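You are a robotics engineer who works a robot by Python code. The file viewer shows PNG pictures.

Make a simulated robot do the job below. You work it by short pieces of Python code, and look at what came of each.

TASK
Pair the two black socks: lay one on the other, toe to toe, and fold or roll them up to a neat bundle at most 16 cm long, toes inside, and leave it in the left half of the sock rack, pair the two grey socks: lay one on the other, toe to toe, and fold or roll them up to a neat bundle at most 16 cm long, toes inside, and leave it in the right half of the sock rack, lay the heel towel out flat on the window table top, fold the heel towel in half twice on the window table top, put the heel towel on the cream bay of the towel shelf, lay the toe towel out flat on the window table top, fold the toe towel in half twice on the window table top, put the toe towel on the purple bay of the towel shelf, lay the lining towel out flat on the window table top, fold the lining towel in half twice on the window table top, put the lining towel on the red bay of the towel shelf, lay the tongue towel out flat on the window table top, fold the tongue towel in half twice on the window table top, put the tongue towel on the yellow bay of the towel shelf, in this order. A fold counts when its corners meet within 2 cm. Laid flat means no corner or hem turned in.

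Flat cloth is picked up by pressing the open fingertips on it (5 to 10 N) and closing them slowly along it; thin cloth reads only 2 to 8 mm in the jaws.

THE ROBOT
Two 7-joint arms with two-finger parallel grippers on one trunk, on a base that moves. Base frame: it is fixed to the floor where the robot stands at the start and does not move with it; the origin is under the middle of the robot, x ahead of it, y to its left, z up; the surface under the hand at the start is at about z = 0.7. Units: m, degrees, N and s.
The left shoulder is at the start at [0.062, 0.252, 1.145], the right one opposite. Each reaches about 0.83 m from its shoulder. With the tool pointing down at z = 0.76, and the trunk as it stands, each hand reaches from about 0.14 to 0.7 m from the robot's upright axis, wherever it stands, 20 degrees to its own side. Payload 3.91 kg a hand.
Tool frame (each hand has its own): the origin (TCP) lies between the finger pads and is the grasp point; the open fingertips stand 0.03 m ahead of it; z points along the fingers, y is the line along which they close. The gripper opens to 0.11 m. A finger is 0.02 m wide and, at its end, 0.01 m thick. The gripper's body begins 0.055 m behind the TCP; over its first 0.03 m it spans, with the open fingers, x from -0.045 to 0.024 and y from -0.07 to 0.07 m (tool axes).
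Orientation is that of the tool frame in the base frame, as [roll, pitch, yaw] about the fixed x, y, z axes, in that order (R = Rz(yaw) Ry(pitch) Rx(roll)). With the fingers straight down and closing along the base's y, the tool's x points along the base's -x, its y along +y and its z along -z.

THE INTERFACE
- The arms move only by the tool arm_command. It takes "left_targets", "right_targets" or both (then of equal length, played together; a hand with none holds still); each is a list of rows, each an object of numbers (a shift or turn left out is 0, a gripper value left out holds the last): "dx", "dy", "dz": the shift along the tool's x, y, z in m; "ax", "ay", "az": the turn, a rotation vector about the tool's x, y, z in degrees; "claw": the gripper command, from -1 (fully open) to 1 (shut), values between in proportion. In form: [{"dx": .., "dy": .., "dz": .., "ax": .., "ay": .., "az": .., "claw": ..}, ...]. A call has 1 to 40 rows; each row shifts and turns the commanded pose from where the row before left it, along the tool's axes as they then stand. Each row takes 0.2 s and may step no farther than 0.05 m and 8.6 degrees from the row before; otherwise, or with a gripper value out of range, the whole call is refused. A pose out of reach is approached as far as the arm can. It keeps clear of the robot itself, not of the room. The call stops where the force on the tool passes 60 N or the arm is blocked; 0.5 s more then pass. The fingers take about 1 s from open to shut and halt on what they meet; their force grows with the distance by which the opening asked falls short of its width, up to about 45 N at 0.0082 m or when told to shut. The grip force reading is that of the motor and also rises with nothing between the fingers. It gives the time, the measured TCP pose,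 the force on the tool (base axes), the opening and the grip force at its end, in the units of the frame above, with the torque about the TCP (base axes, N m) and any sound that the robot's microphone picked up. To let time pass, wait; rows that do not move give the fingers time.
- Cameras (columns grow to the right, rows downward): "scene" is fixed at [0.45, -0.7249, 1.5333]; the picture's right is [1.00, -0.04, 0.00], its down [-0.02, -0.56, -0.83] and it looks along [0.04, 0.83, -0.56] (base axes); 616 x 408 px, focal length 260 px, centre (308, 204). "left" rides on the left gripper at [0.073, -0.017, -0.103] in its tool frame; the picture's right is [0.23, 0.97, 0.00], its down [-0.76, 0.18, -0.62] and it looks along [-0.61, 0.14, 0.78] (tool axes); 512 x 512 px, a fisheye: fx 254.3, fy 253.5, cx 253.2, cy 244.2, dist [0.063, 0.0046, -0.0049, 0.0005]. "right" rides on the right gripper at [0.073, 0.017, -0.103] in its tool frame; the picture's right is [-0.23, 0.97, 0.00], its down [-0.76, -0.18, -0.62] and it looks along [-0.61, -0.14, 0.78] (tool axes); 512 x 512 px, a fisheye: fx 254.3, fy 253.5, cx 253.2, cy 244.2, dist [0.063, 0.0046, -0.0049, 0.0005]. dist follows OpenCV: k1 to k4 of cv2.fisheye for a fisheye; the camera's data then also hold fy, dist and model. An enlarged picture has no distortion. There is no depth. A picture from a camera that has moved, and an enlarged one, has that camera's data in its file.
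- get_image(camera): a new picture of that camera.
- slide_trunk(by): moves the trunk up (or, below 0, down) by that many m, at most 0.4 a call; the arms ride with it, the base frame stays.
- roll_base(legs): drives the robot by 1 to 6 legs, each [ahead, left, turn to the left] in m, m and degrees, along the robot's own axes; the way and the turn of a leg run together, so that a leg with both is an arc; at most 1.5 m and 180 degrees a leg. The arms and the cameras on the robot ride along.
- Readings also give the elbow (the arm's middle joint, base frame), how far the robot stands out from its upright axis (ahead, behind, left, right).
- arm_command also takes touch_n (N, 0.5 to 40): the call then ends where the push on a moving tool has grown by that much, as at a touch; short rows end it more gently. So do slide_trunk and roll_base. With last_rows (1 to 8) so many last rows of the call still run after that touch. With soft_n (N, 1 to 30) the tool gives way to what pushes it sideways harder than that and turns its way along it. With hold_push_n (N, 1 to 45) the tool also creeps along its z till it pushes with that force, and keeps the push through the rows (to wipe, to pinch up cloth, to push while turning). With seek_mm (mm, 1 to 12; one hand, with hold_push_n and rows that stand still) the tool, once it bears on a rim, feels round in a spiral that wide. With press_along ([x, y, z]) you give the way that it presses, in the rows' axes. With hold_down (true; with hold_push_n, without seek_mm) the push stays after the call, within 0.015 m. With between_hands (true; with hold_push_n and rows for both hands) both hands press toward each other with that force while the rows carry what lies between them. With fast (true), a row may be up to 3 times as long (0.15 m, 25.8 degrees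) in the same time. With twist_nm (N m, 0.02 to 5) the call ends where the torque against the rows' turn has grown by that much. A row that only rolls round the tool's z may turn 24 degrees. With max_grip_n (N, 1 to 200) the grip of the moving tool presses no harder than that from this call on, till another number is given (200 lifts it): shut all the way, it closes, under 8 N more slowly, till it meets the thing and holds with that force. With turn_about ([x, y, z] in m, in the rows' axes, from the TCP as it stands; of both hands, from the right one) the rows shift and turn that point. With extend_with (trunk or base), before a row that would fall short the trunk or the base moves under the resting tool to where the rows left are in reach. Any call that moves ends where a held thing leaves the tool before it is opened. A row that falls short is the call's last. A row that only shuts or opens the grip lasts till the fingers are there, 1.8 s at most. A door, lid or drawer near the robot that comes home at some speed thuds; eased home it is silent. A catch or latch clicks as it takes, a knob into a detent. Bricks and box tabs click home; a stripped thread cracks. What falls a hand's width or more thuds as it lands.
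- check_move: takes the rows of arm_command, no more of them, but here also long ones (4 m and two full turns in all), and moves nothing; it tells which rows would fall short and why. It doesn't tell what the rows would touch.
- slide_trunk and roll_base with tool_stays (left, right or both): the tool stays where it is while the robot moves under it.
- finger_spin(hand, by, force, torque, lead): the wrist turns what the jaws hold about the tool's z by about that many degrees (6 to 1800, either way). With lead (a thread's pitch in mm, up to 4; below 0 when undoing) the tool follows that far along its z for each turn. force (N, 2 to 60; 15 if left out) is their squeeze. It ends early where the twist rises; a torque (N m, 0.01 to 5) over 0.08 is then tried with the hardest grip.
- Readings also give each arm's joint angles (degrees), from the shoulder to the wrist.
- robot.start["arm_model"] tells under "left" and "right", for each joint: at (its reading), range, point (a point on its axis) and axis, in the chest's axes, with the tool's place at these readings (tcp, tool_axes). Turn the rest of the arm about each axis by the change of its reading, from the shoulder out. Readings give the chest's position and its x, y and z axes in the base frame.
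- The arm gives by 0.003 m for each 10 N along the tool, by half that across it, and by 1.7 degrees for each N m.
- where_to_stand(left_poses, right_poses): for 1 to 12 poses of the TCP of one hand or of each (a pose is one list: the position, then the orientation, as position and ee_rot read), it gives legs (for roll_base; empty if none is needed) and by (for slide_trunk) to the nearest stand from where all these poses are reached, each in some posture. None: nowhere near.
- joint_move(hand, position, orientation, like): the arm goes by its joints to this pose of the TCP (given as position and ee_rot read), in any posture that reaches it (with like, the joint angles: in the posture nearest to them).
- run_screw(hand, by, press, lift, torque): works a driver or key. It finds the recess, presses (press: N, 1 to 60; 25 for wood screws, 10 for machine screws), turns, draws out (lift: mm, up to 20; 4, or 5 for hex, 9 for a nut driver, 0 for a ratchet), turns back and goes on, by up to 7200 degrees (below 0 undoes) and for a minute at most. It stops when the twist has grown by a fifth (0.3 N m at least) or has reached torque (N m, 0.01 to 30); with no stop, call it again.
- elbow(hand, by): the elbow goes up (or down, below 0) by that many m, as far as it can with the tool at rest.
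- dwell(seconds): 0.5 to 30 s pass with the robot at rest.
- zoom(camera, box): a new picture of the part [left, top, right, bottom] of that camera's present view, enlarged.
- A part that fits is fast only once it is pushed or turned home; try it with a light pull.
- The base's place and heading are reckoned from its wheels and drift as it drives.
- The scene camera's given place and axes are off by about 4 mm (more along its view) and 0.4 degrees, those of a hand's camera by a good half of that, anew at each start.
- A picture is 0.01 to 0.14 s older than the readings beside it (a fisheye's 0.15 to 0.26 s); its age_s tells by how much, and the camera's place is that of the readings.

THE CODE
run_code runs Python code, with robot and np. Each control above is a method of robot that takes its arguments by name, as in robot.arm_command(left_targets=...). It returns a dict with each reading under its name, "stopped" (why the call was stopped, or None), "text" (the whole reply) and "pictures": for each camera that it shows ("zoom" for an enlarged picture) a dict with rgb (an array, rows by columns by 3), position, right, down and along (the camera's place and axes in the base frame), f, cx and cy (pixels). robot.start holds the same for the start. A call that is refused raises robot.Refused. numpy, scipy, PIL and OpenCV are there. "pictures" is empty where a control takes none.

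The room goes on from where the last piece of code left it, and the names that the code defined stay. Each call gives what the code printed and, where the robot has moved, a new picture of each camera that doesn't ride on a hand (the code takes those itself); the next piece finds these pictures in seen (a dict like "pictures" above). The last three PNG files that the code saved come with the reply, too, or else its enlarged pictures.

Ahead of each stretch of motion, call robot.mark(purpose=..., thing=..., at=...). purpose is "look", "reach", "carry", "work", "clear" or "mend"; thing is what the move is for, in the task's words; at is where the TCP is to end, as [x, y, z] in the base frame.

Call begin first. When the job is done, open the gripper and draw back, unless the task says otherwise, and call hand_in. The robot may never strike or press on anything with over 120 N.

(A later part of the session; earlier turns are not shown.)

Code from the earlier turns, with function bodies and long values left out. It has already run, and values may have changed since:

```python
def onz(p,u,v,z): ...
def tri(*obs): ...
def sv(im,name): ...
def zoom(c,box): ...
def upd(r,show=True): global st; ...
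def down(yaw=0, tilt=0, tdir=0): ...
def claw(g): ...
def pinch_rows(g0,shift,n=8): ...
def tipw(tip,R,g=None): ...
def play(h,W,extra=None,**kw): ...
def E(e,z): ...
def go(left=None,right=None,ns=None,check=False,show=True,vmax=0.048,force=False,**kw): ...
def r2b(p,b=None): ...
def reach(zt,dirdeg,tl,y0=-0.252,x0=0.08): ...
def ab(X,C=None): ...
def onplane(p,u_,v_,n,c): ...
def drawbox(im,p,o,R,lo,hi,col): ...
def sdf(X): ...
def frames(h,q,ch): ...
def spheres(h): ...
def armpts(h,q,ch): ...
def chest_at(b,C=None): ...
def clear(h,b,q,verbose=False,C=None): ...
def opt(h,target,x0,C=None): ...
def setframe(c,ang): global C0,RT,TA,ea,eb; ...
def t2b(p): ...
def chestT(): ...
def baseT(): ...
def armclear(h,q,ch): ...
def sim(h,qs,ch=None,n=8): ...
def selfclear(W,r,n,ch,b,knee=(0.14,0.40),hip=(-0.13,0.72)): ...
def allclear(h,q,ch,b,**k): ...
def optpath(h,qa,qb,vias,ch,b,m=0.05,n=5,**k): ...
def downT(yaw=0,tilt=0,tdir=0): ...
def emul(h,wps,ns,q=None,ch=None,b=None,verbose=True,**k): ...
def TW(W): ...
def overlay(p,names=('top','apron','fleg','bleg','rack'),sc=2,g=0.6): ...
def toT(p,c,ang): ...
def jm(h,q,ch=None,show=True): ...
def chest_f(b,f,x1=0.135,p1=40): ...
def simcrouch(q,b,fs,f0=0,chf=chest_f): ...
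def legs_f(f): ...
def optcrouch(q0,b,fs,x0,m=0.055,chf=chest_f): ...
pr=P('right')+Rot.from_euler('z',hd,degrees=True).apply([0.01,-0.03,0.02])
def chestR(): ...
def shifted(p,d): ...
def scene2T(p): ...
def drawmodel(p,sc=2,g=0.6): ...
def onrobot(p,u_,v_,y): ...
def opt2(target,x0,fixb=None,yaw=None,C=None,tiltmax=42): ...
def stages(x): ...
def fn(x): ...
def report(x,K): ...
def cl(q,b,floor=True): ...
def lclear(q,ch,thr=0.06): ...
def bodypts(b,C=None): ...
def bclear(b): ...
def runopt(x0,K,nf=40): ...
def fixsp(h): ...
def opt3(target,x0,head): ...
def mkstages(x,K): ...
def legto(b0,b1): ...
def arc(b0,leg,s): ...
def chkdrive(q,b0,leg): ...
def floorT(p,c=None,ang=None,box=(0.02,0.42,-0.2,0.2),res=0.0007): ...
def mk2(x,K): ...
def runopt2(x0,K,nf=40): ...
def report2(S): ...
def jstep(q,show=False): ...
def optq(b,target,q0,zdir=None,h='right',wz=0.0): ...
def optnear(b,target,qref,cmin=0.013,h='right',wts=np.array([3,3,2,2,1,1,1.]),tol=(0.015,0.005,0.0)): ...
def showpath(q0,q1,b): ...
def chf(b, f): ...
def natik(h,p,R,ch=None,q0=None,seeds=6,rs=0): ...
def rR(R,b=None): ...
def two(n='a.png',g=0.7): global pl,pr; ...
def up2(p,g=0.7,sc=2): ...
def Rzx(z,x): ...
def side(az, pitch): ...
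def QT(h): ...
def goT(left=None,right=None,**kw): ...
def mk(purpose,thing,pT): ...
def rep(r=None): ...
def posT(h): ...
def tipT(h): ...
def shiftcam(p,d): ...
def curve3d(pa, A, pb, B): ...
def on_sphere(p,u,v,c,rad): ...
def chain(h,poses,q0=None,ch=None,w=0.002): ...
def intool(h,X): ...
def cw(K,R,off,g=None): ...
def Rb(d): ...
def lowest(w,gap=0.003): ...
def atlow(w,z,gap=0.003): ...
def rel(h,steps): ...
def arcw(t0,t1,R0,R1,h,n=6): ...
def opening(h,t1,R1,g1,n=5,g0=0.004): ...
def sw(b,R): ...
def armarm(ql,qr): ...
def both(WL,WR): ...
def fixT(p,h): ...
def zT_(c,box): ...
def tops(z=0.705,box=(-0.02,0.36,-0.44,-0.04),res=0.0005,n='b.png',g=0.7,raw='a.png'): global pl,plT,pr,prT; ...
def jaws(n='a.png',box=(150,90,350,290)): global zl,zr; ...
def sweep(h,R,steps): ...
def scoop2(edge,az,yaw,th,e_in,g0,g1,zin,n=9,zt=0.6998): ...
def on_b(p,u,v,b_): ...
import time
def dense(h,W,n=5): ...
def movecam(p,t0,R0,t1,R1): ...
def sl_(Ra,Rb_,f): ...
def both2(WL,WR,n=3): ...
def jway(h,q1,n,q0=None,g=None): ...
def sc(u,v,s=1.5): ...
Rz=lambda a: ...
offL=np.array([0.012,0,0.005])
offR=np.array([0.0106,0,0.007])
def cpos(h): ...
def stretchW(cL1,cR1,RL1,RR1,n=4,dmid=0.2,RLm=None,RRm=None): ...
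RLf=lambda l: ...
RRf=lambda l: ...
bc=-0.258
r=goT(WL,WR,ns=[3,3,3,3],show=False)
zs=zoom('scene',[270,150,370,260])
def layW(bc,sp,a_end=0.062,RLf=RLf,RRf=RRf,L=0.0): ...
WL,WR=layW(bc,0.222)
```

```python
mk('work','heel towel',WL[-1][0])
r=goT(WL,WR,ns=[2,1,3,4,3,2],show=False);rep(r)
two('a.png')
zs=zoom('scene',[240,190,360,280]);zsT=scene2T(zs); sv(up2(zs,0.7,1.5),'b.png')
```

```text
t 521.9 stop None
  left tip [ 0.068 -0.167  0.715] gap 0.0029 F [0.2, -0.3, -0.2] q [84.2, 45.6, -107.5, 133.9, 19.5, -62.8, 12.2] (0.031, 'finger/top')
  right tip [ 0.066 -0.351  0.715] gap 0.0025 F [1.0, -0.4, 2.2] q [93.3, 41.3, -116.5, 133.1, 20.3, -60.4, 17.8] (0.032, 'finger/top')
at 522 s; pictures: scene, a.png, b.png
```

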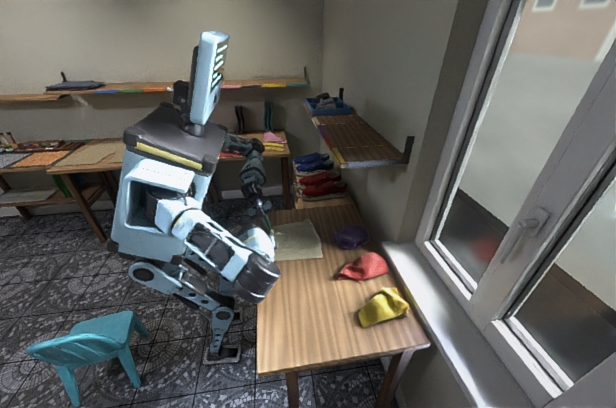

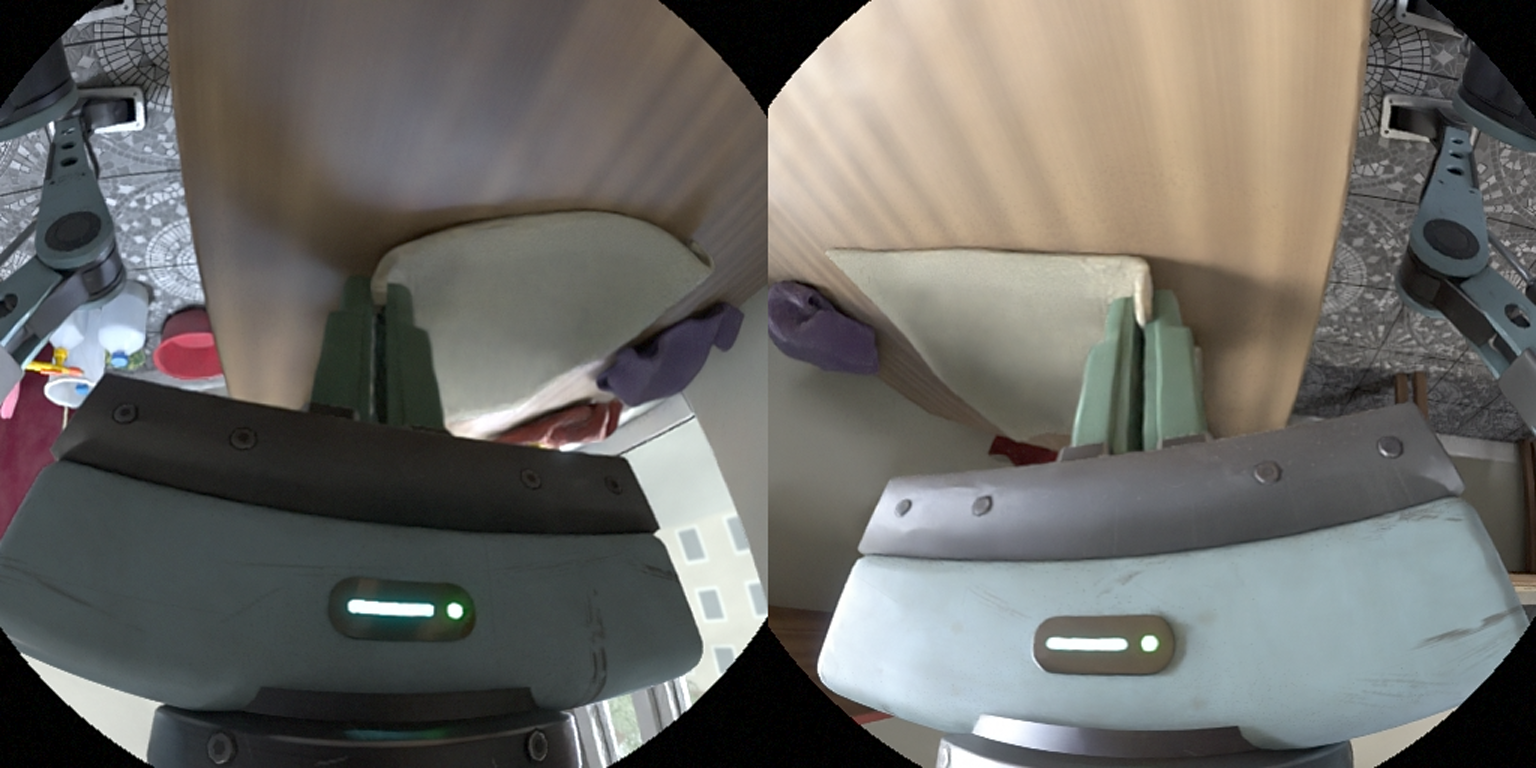

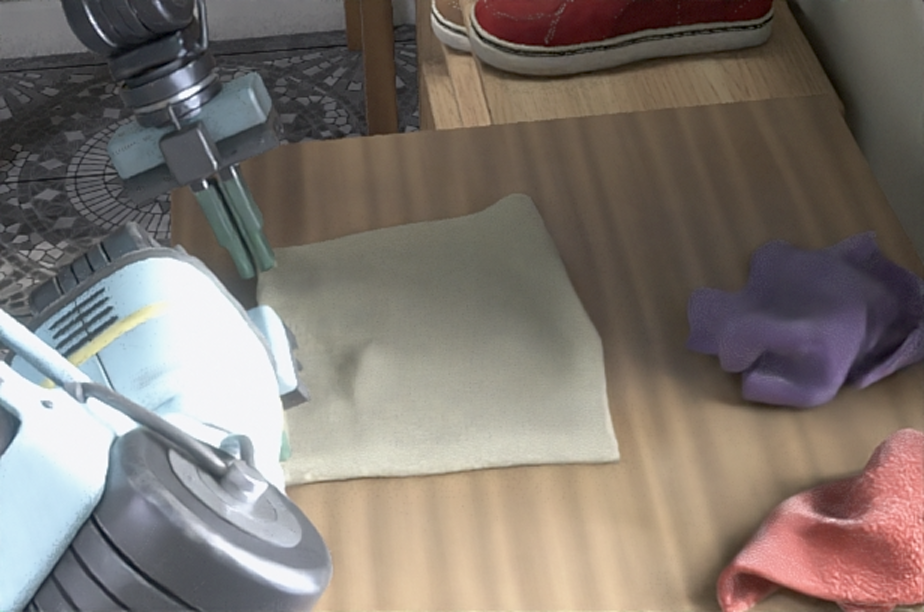

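```python
zl=zT_('left',[400,110,500,210]);sv(up2(zl,0.6,sc=1.5),'a.png')
zs=zoom('scene',[298,210,328,235]);zsT=scene2T(zs); sv(up2(zs,0.7,1.5),'b.png')
```

```text
at 522 s; pictures: a.png, b.png
```

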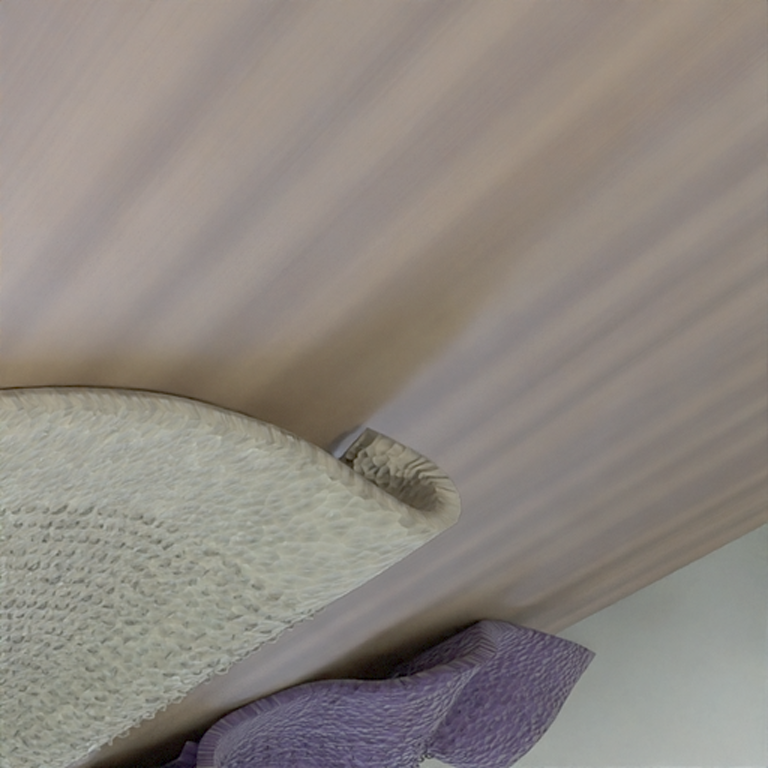

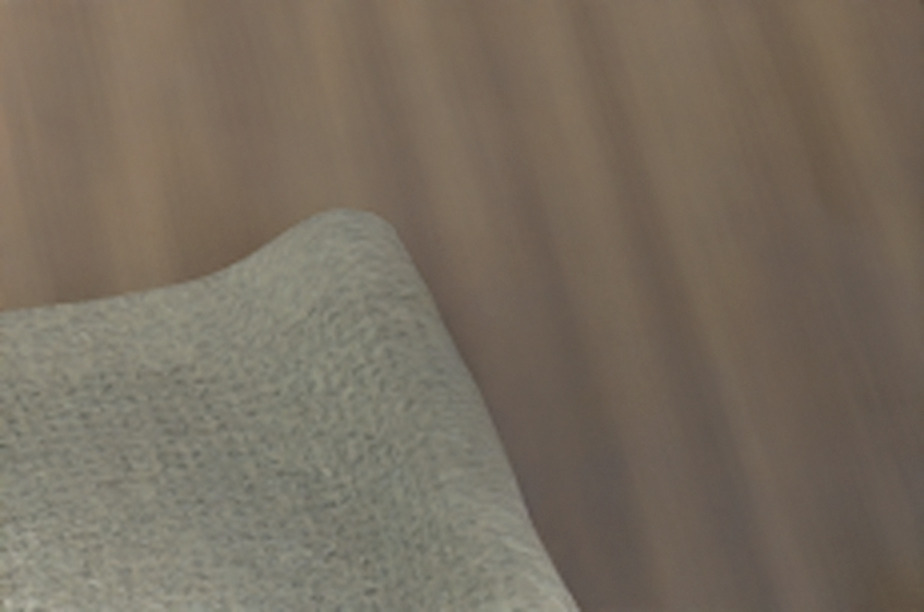

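```python
print(onz(scene2T(zoom('scene',[240,190,360,280])),620/1.5,460/1.5,0.703))
sp=0.222
prof=[(0.13,0.82,26),(0.24,0.94,38),(0.305,1.0,48)]
WL=[cw((a,bc+sp/2,z),RLf(l),offL) for a,z,l in prof];WR=[cw((a,bc-sp/2,z),RRf(l),offR) for a,z,l in prof]
both2(WL,WR,1);goT(WL,WR,ns=[3,4,3],check=True)
for h,W in(('left',WL),('right',WR)):
    p,R=W[-1][:2];pts=[p+R.apply([x,y,z]) for x in(-0.045,0.024) for y in(-0.07,0.07) for z in(-0.055,-0.085)];print(h,min(np.hypot(max(0.345-q[0],0),max(1.095-q[2],0)) for q in pts))
```

```text
[ 0.28319216 -0.39170596  0.703     ]
0.0 0.0 (0.164, 'body', 'body') [  97   47 -101  136   33  -65    7] (0.117, 'finger/top') [ 107   43 -110  135   34  -61   12] (0.118, 'finger/top')
0.0 0.0 (0.164, 'body', 'body') [112  46 -92 128  46 -64  -4] (0.11, 'body/shelf') [ 121   43 -103  127   48  -58    0] (0.114, 'body/shelf')
0.0 0.0 (0.164, 'body', 'body') [116  45 -90 120  45 -60 -10] (0.044, 'body/shelf') [ 126   42 -100  119   46  -54   -5] (0.059, 'body/shelf')
[3, 4, 3] every row is in reach
left 0.03299488774119039
right 0.03379740638860317
at 522 s; pictures: scene, 1013_zoom.png
```

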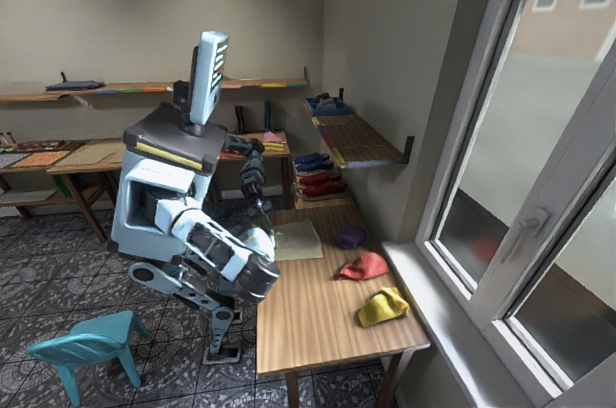

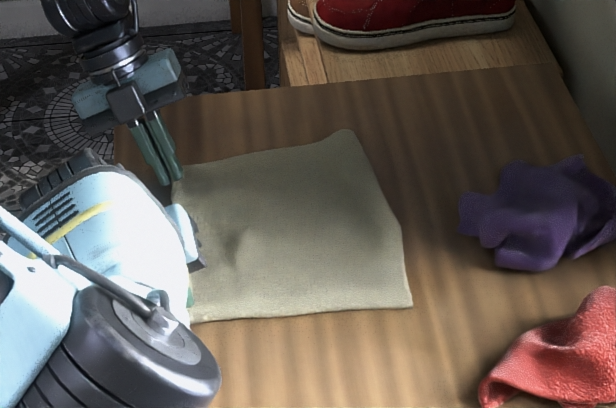

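```python
sp=0.236
prof=[(0.13,0.82,26),(0.24,0.94,38),(0.302,0.988,48)]
WL=[cw((a,bc+sp/2,z),RLf(l),offL) for a,z,l in prof];WR=[cw((a,bc-sp/2,z),RRf(l),offR) for a,z,l in prof]
mk('mend','heel towel',WL[-1][0])
r=goT(WL,WR,ns=[3,4,4],show=False);rep(r)
time.sleep(2)
print(cpos('left'),cpos('right'))
two('a.png')
zs=zoom('scene',[280,170,370,260]);zsT=scene2T(zs); sv(up2(zs,0.7,1.5),'b.png')
```

```text
t 524.6 stop None
  left tip [ 0.317 -0.161  0.973] gap 0.0029 F [-0.1, 1.0, -0.5] q [115.0, 45.9, -91.3, 121.2, 42.8, -58.9, -9.2] (0.049, 'body/shelf')
  right tip [ 0.317 -0.358  0.971] gap 0.0026 F [-0.4, -0.1, -0.1] q [125.0, 42.2, -103.0, 119.1, 43.9, -52.8, -3.6] (0.062, 'body/shelf')
[ 0.30266152 -0.14073856  0.9856304 ] [ 0.30365795 -0.37602493  0.98346967]
at 526 s; pictures: scene, a.png, b.png
```

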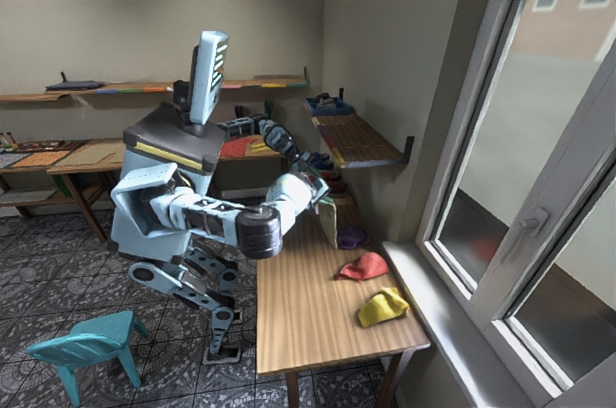

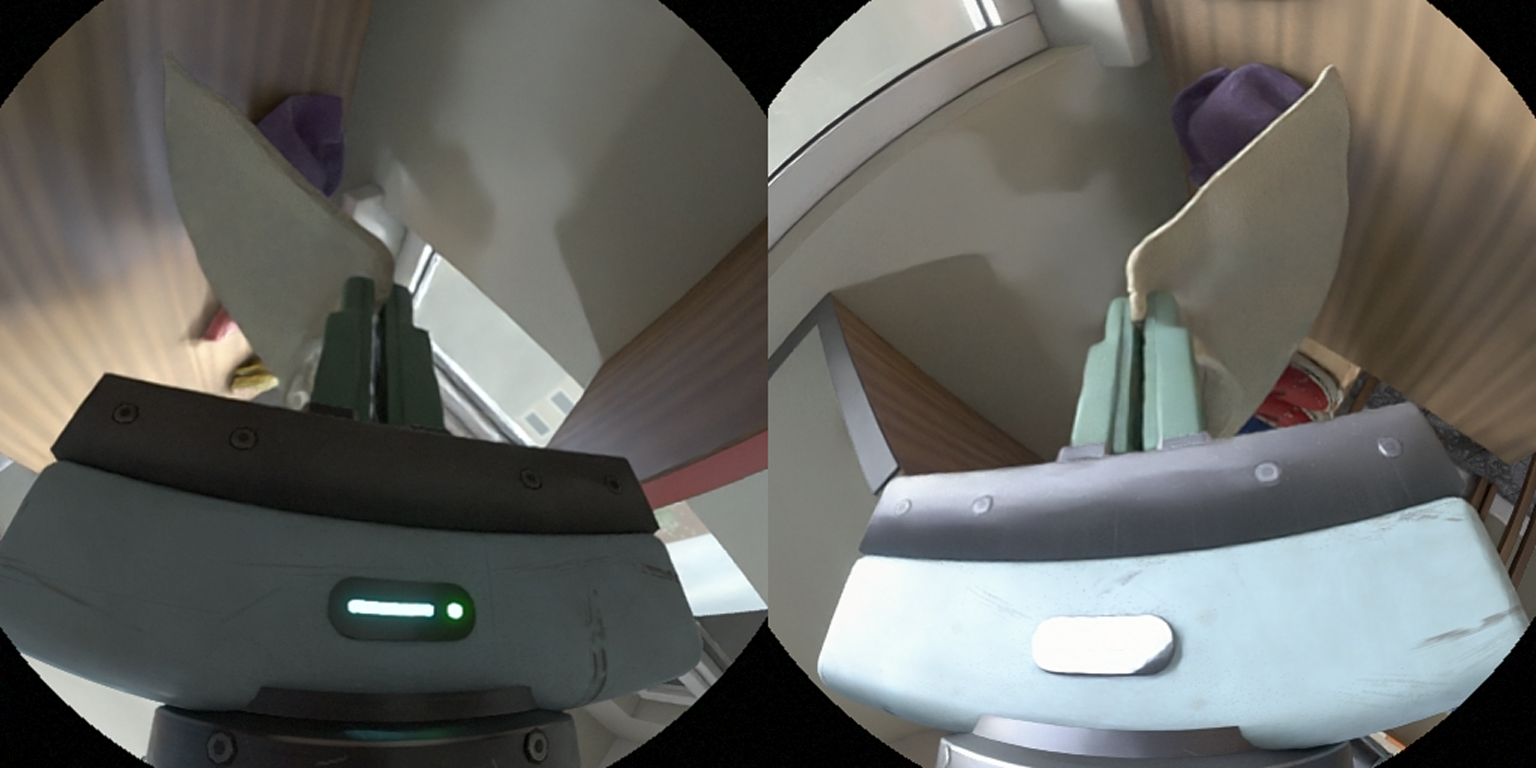

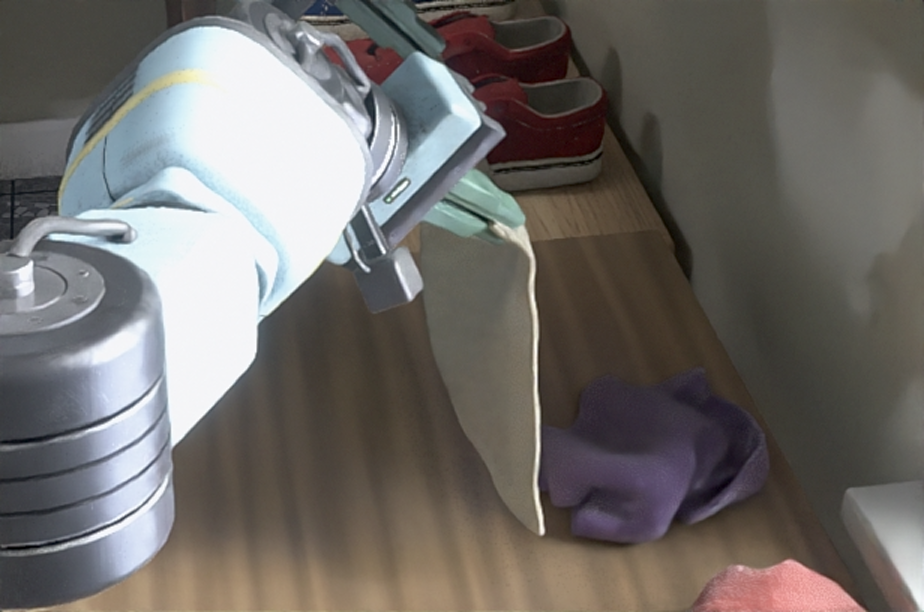

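```python
prT=fixT(pr,'right');K_,e=tri((prT,(1330-768)/1.5,67/1.5),(zsT,545/1.5,528/1.5));print(K_,e)
def layW(bc,sp,zt,a0=0.30,a_end=0.055):
    # zt: corner height at which the bottom hem just touches
    prof=[(a0-0.004,zt+0.012,48),(a0-0.022,zt-0.008,46),(a0-0.055,zt-0.024,43),(a0-0.11,zt-0.064,37),(a_end+0.068,0.803,28),(a_end+0.019,0.748,22),(a_end,0.73,20)]
    WL=[cw((a,bc+sp/2,z),RLf(l),offL) for a,z,l in prof];WR=[cw((a,bc-sp/2,z),RRf(l),offR) for a,z,l in prof]
    WL[-1]=atlow(WL[-1],0.705);WR[-1]=atlow(WR[-1],0.705)
    return WL,WR
zt=0.985-(K_[2]-0.702);print(zt)
```

```text
[ 0.3449 -0.3814  0.7426] [0.0013, 0.0013]
0.9443999999999999
at 526 s; pictures: none, as the robot has not moved
```

```python
WL,WR=layW(bc,sp,0.944,a0=0.297)
mk('work','heel towel',WL[-1][0])
r=goT(WL,WR,ns=[2,2,2,3,4,3,2],show=False);rep(r)
two('a.png')
zs=zoom('scene',[240,190,360,280]);zsT=scene2T(zs); sv(up2(zs,0.7,1.5),'b.png')
```

```text
t 530.4 stop None
  left tip [ 0.063 -0.161  0.712] gap 0.0029 F [0.6, -0.4, 0.0] q [82.5, 47.3, -106.9, 134.6, 18.6, -62.3, 11.1] (0.029, 'finger/top')
  right tip [ 0.063 -0.358  0.715] gap 0.0026 F [0.2, -0.8, 2.8] q [92.0, 43.3, -116.1, 134.0, 18.8, -60.2, 17.3] (0.032, 'finger/top')
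at 530 s; pictures: scene, a.png, b.png
```

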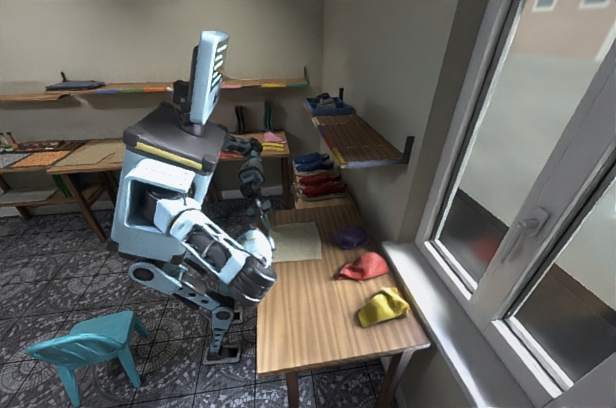

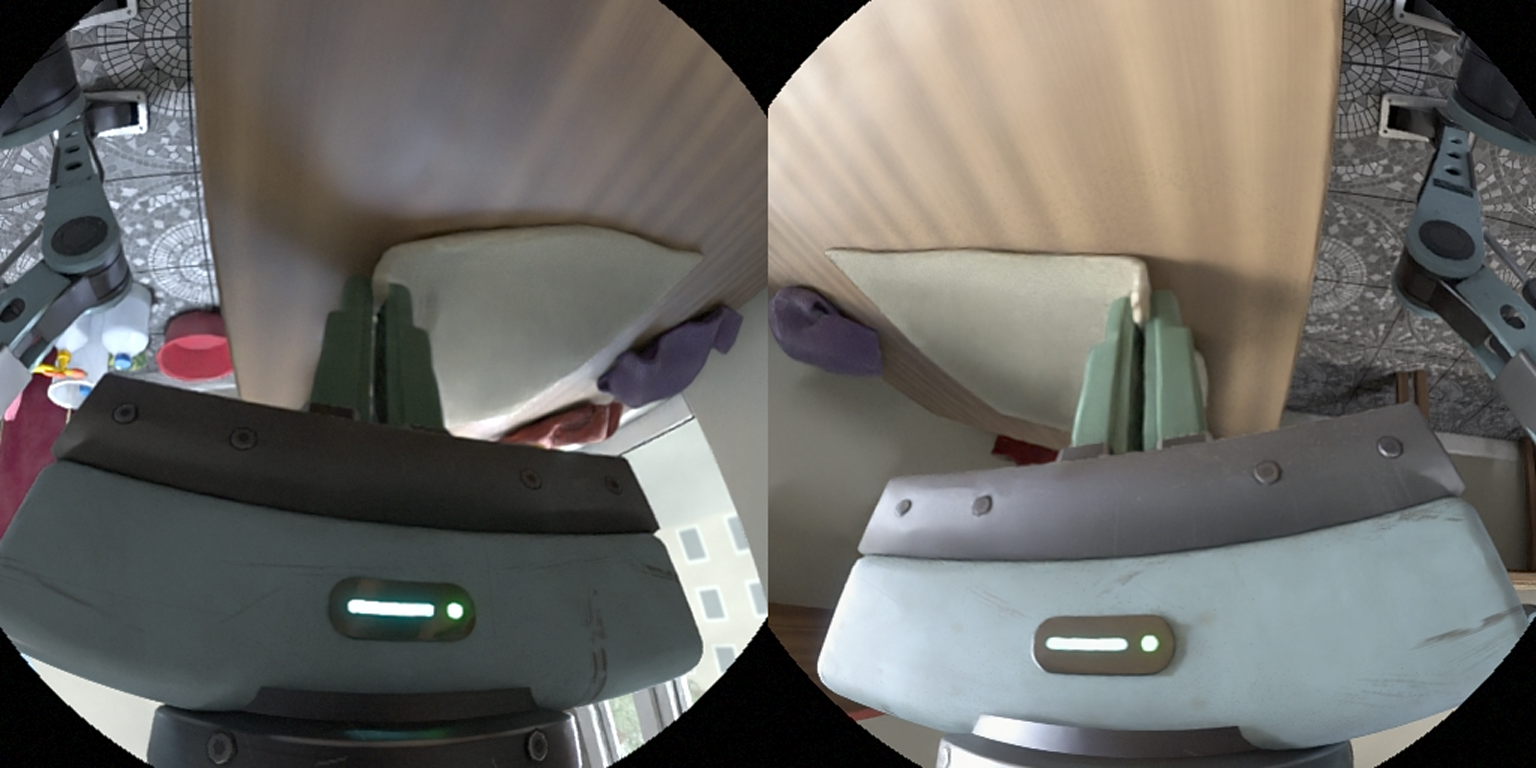

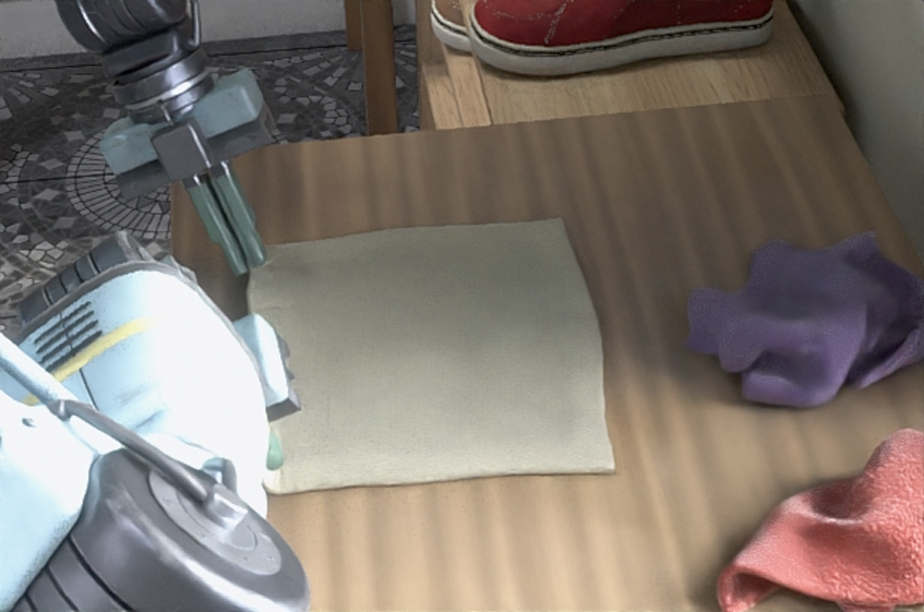

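```python
def release_flat(a_mid=0.15,zv=0.83):
    W={}
    for h,s,Rf in(('left',1,down(-90,8,-90)),('right',-1,down(90,8,90))):
        t=tipT(h);R=QT(h)
        w=opening(h,t+[-0.03,0.004*s,0.014],R,0.045,n=4)
        w+=[tipw(t+[-0.03,0.004*s,0.04],R),tipw((a_mid-0.03,bc+s*0.10,zv-0.01),Rb(10)*Rf,0.036),tipw((a_mid,bc+s*0.10,zv),Rf)]
        W[h]=w
    return W['left'],W['right'],[1,1,1,1,1,3,2]
WL,WR,ns=release_flat()
goT(WL,WR,ns=ns,check=True)
mk('clear','heel towel',WL[-1][0])
r=goT(WL,WR,ns=ns,show=False);rep(r)
tops(z=0.704,box=(-0.02,0.36,-0.44,-0.06),res=0.0005)
zs=zoom('scene',[240,190,360,280]);zsT=scene2T(zs); sv(up2(zs,0.7,1.5),'c.png')
```

```text
[1, 1, 1, 1, 1, 3, 2] left hand would fall short: row 5 (row 5: joint 4 at its end (1 is at the shoulder); short by 0.005 m and 0.0 degrees; another posture of the arm reaches the last pose; with extend_with the robot looks for a place from which the rows are in reach)
Traceback (most recent call last):
  File "code293", line 12, in <module>
    r=goT(WL,WR,ns=ns,show=False);rep(r)
  File "code191", line 8, in goT
    def goT(left=None,right=None,**kw): return go(left=TW(left) if left else None,right=TW(right) if right else None,**kw)
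                                               ~~^^^^^^^^^^^^^^^^^^^^^^^^^^^^^^^^^^^^^^^^^^^^^^^^^^^^^^^^^^^^^^^^^^^^^^^^^
  File "code55", line 18, in go
    if 'every row is in reach' not in t and not force: raise RuntimeError(t)
                                                       ^^^^^^^^^^^^^^^^^^^^^
RuntimeError: left hand would fall short: row 5 (row 5: joint 4 at its end (1 is at the shoulder); short by 0.005 m and 0.0 degrees; another posture of the arm reaches the last pose; with extend_with the robot looks for a place from which the rows are in reach)
at 530 s; pictures: scene
```

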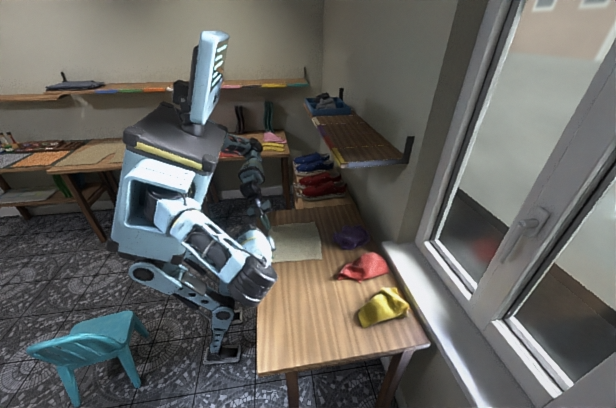

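```python
def release_flat(a_mid=0.15,zv=0.83):
    W={}
    for h,s,Rf,Rl in(('left',1,down(-90,8,-90),RLf),('right',-1,down(90,8,90),RRf)):
        t=tipT(h)
        w=opening(h,t+[-0.03,0.004*s,0.014],Rl(16),0.045,n=4)
        w+=[tipw(t+[-0.028,0.004*s,0.04],Rl(11)),tipw((a_mid-0.04,bc+s*0.10,zv-0.015),Rb(5)*Rf,0.036),tipw((a_mid,bc+s*0.10,zv),Rf)]
        W[h]=w
    return W['left'],W['right'],[1,1,1,1,1,3,2]
WL,WR,ns=release_flat()
mk('clear','heel towel',WL[-1][0])
r=goT(WL,WR,ns=ns,show=False);rep(r)
tops(z=0.704,box=(-0.02,0.36,-0.44,-0.06),res=0.0005)
zs=zoom('scene',[240,190,360,280]);zsT=scene2T(zs); sv(up2(zs,0.7,1.5),'c.png')
```

```text
t 532.9 stop None
  left tip [ 0.15  -0.159  0.831] gap 0.0362 F [0.1, 0.8, 0.1] q [107.4, 38.4, -93.9, 119.5, 79.5, -77.3, -7.3] (0.142, 'fore/shelf')
  right tip [ 0.149 -0.356  0.83 ] gap 0.0361 F [-0.1, -0.3, -0.2] q [116.6, 34.5, -104.7, 117.4, 83.9, -69.0, -7.6] (0.157, 'fore/shelf')
at 533 s; pictures: scene, b.png, a.png, c.png
```

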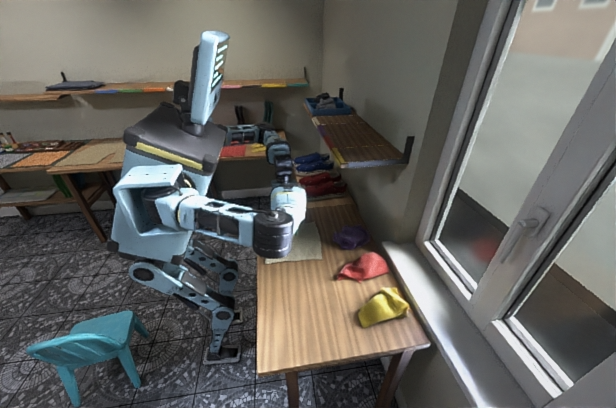

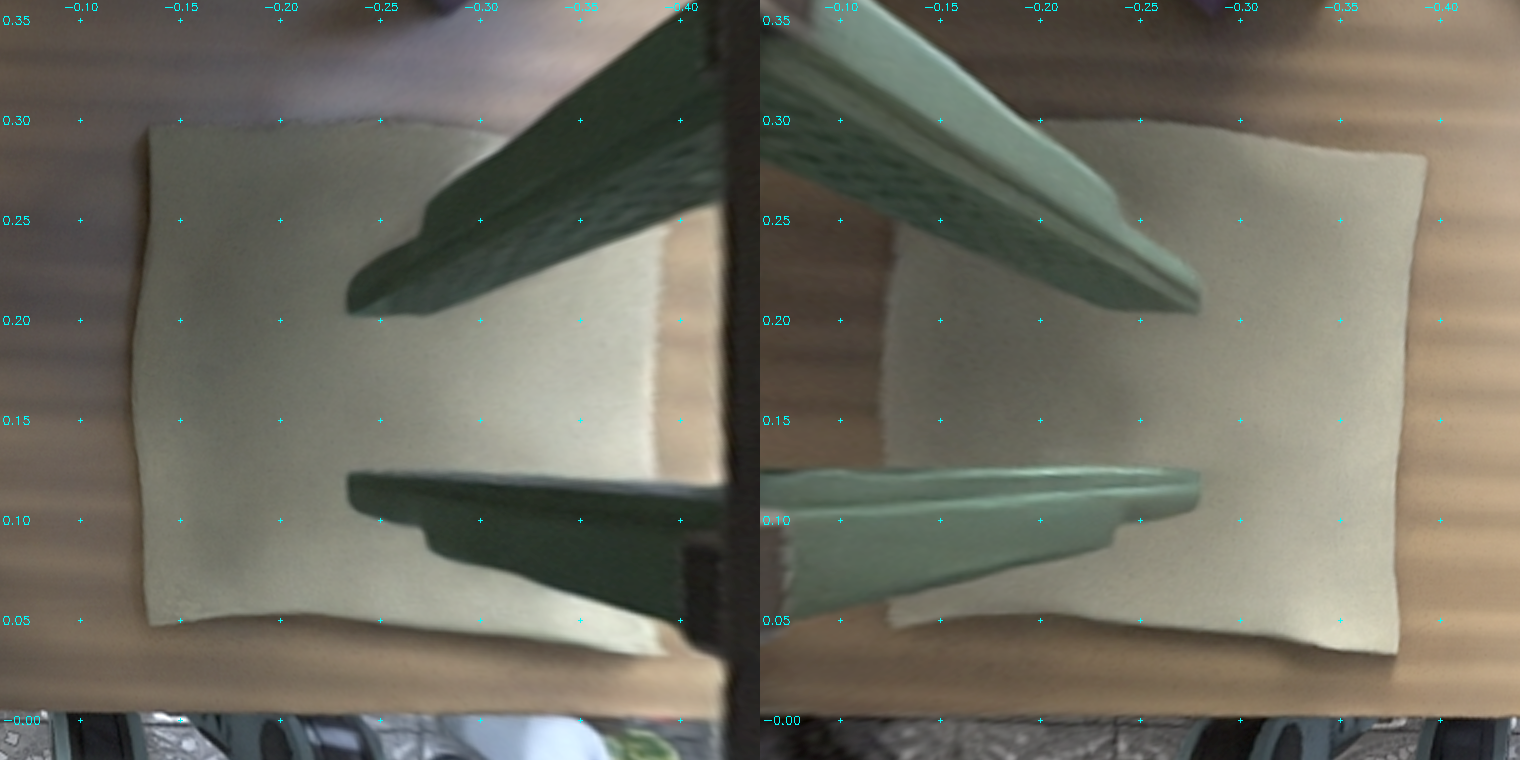

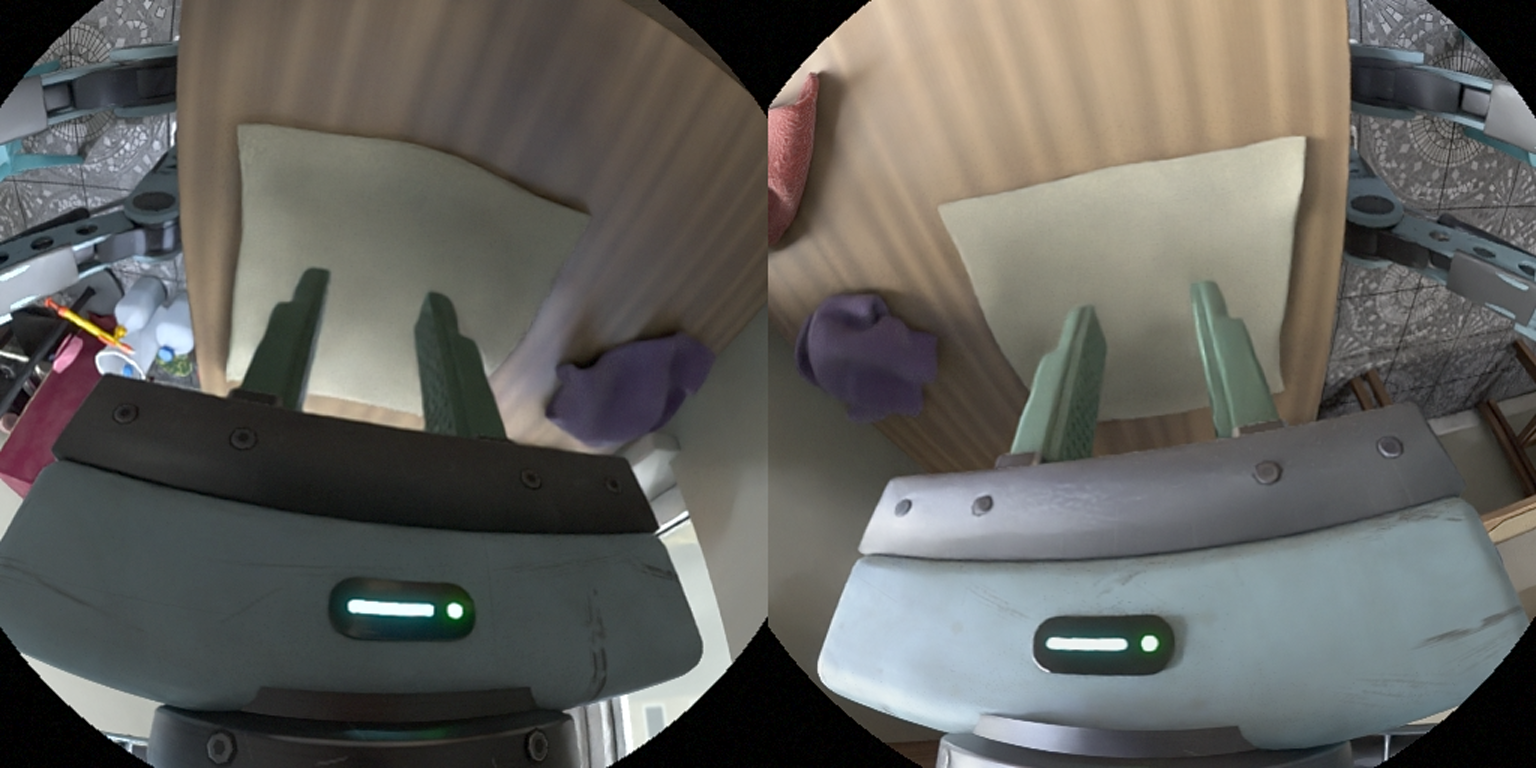

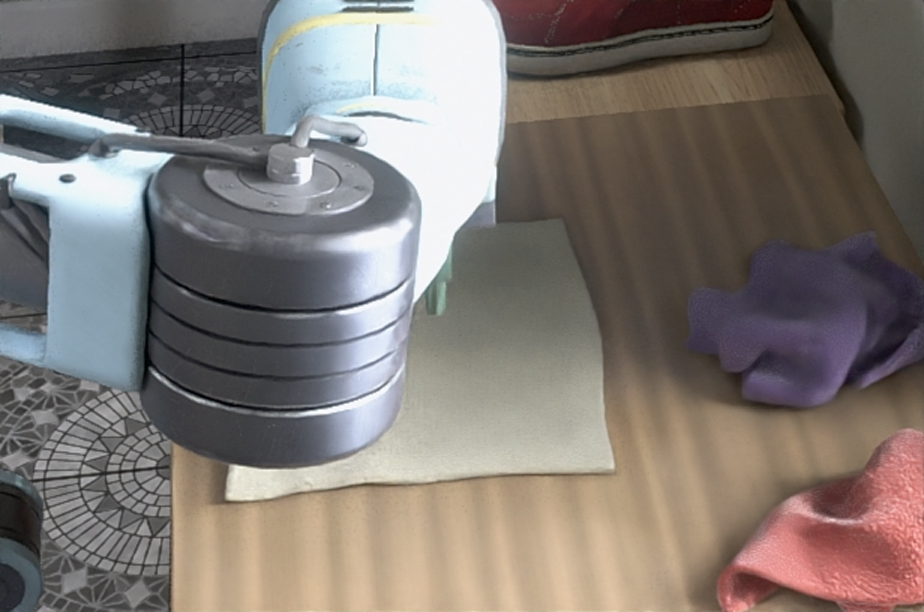

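```python
def press_pinch(hands,g0,N=7,nstill=4,n=8):
    a={}
    for h in hands:
        g=g0[h] if isinstance(g0,dict) else g0
        a[h+'_targets']=[dict(claw=claw(g))]*nstill+pinch_rows(g,0,n)
    return upd(robot.arm_command(**a,hold_push_n=N),False)
pL=np.array([0.1705,-0.148]);pR=np.array([0.157,-0.361])
yw=np.degrees(np.arctan2(pL[1]-pR[1],pL[0]-pR[0]))-90;print(yw)
RLv=down(-90+yw);RRv=down(90+yw)
WL=[tipw((*pL,0.735),RLv,0.036),tipw((*pL,0.7075),RLv)];WR=[tipw((*pR,0.735),RRv,0.036),tipw((*pR,0.7075),RRv)]
mk('reach','heel towel',WL[-1][0])
r=goT(WL,WR,ns=[3,2],show=False);rep(r)
mk('work','heel towel',WL[-1][0])
r=press_pinch(('left','right'),0.036);rep(r)
two('a.png')
```

```text
-3.626571783879612
t 534.3 stop None
  left tip [ 0.171 -0.147  0.707] gap 0.0362 F [-0.3, -0.1, 0.2] q [98.7, 30.8, -103.3, 104.1, 68.0, -72.7, -14.1] (0.036, 'finger/top')
  right tip [ 0.158 -0.365  0.707] gap 0.0361 F [0.0, 0.5, 0.2] q [106.4, 25.5, -113.5, 104.2, 72.1, -65.8, -2.6] (0.036, 'finger/top')
t 543.3 stop None
  left tip [ 0.171 -0.147  0.704] gap 0.0054 F [0.5, -0.8, 6.7] q [98.3, 30.6, -103.2, 103.6, 67.7, -72.5, -14.3] (0.033, 'finger/top')
  right tip [ 0.158 -0.362  0.705] gap 0.0059 F [-0.1, 0.7, 8.0] q [106.0, 25.4, -113.4, 104.0, 71.5, -65.7, -2.5] (0.033, 'finger/top')
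at 543 s; pictures: scene, a.png
```

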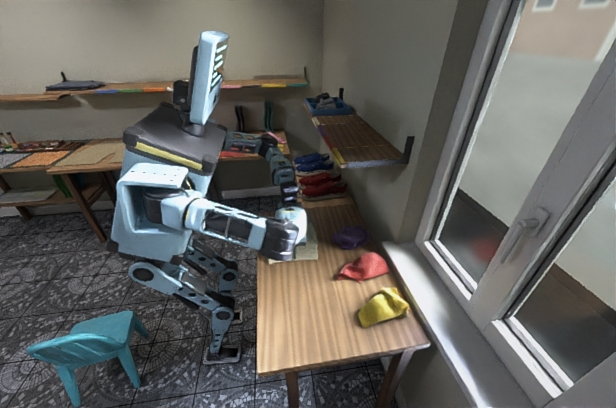

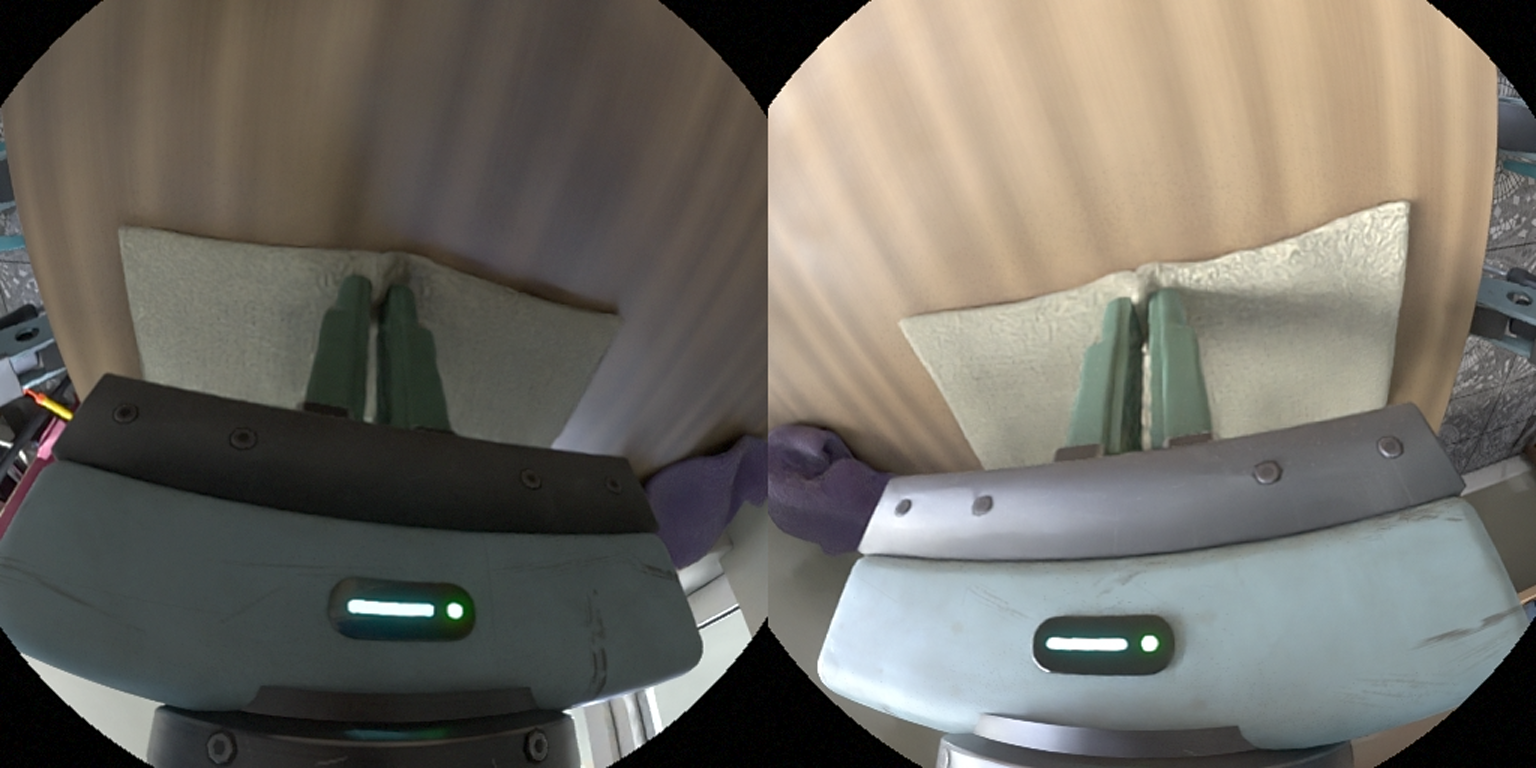

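```python
spf=np.linalg.norm(tipT('left')-tipT('right'))+0.002;bc=-0.255;print(spf)
def pairW(prof,sp,bc,yawk=0):
    WL=[];WR=[]
    for a,z,l,y in prof:
        u=np.array([-np.sin(np.radians(y)),np.cos(np.radians(y)),0]);c=np.array([a,bc,z])
        WL.append(tipw(c+u*sp/2,Rb(l)*down(-90+y)));WR.append(tipw(c-u*sp/2,Rb(l)*down(90+y)))
    return WL,WR
WL,WR=pairW([(0.15,0.75,0,yw*0.7),(0.11,0.815,0,yw*0.3),(0.07,0.84,0,0)],spf,bc)
mk('work','heel towel',WL[-1][0])
r=goT(WL,WR,ns=[3,3,3],show=False);rep(r)
time.sleep(2)
zl=zT_('left',[130,60,370,300]);zr=zT_('right',[130,60,370,300]);sv(np.hstack([up2(zl,0.6,sc=1.5),up2(zr,sc=1.5)]),'a.png')
zs=zoom('scene',[240,190,320,270]);zsT=scene2T(zs); sv(up2(zs,0.7,1.5),'c.png')
```

```text
0.21739300022656596
t 545.5 stop None
  left tip [ 0.069 -0.147  0.836] gap 0.0053 F [0.2, -1.1, 0.5] q [107.9, 35.9, -96.7, 133.7, 75.7, -87.0, 9.7] (0.165, 'finger/top')
  right tip [ 0.07  -0.364  0.838] gap 0.0058 F [-0.1, 1.6, -1.0] q [118.7, 30.9, -106.7, 131.3, 80.3, -77.1, 10.5] (0.167, 'finger/top')
at 547 s; pictures: scene, a.png, c.png
```

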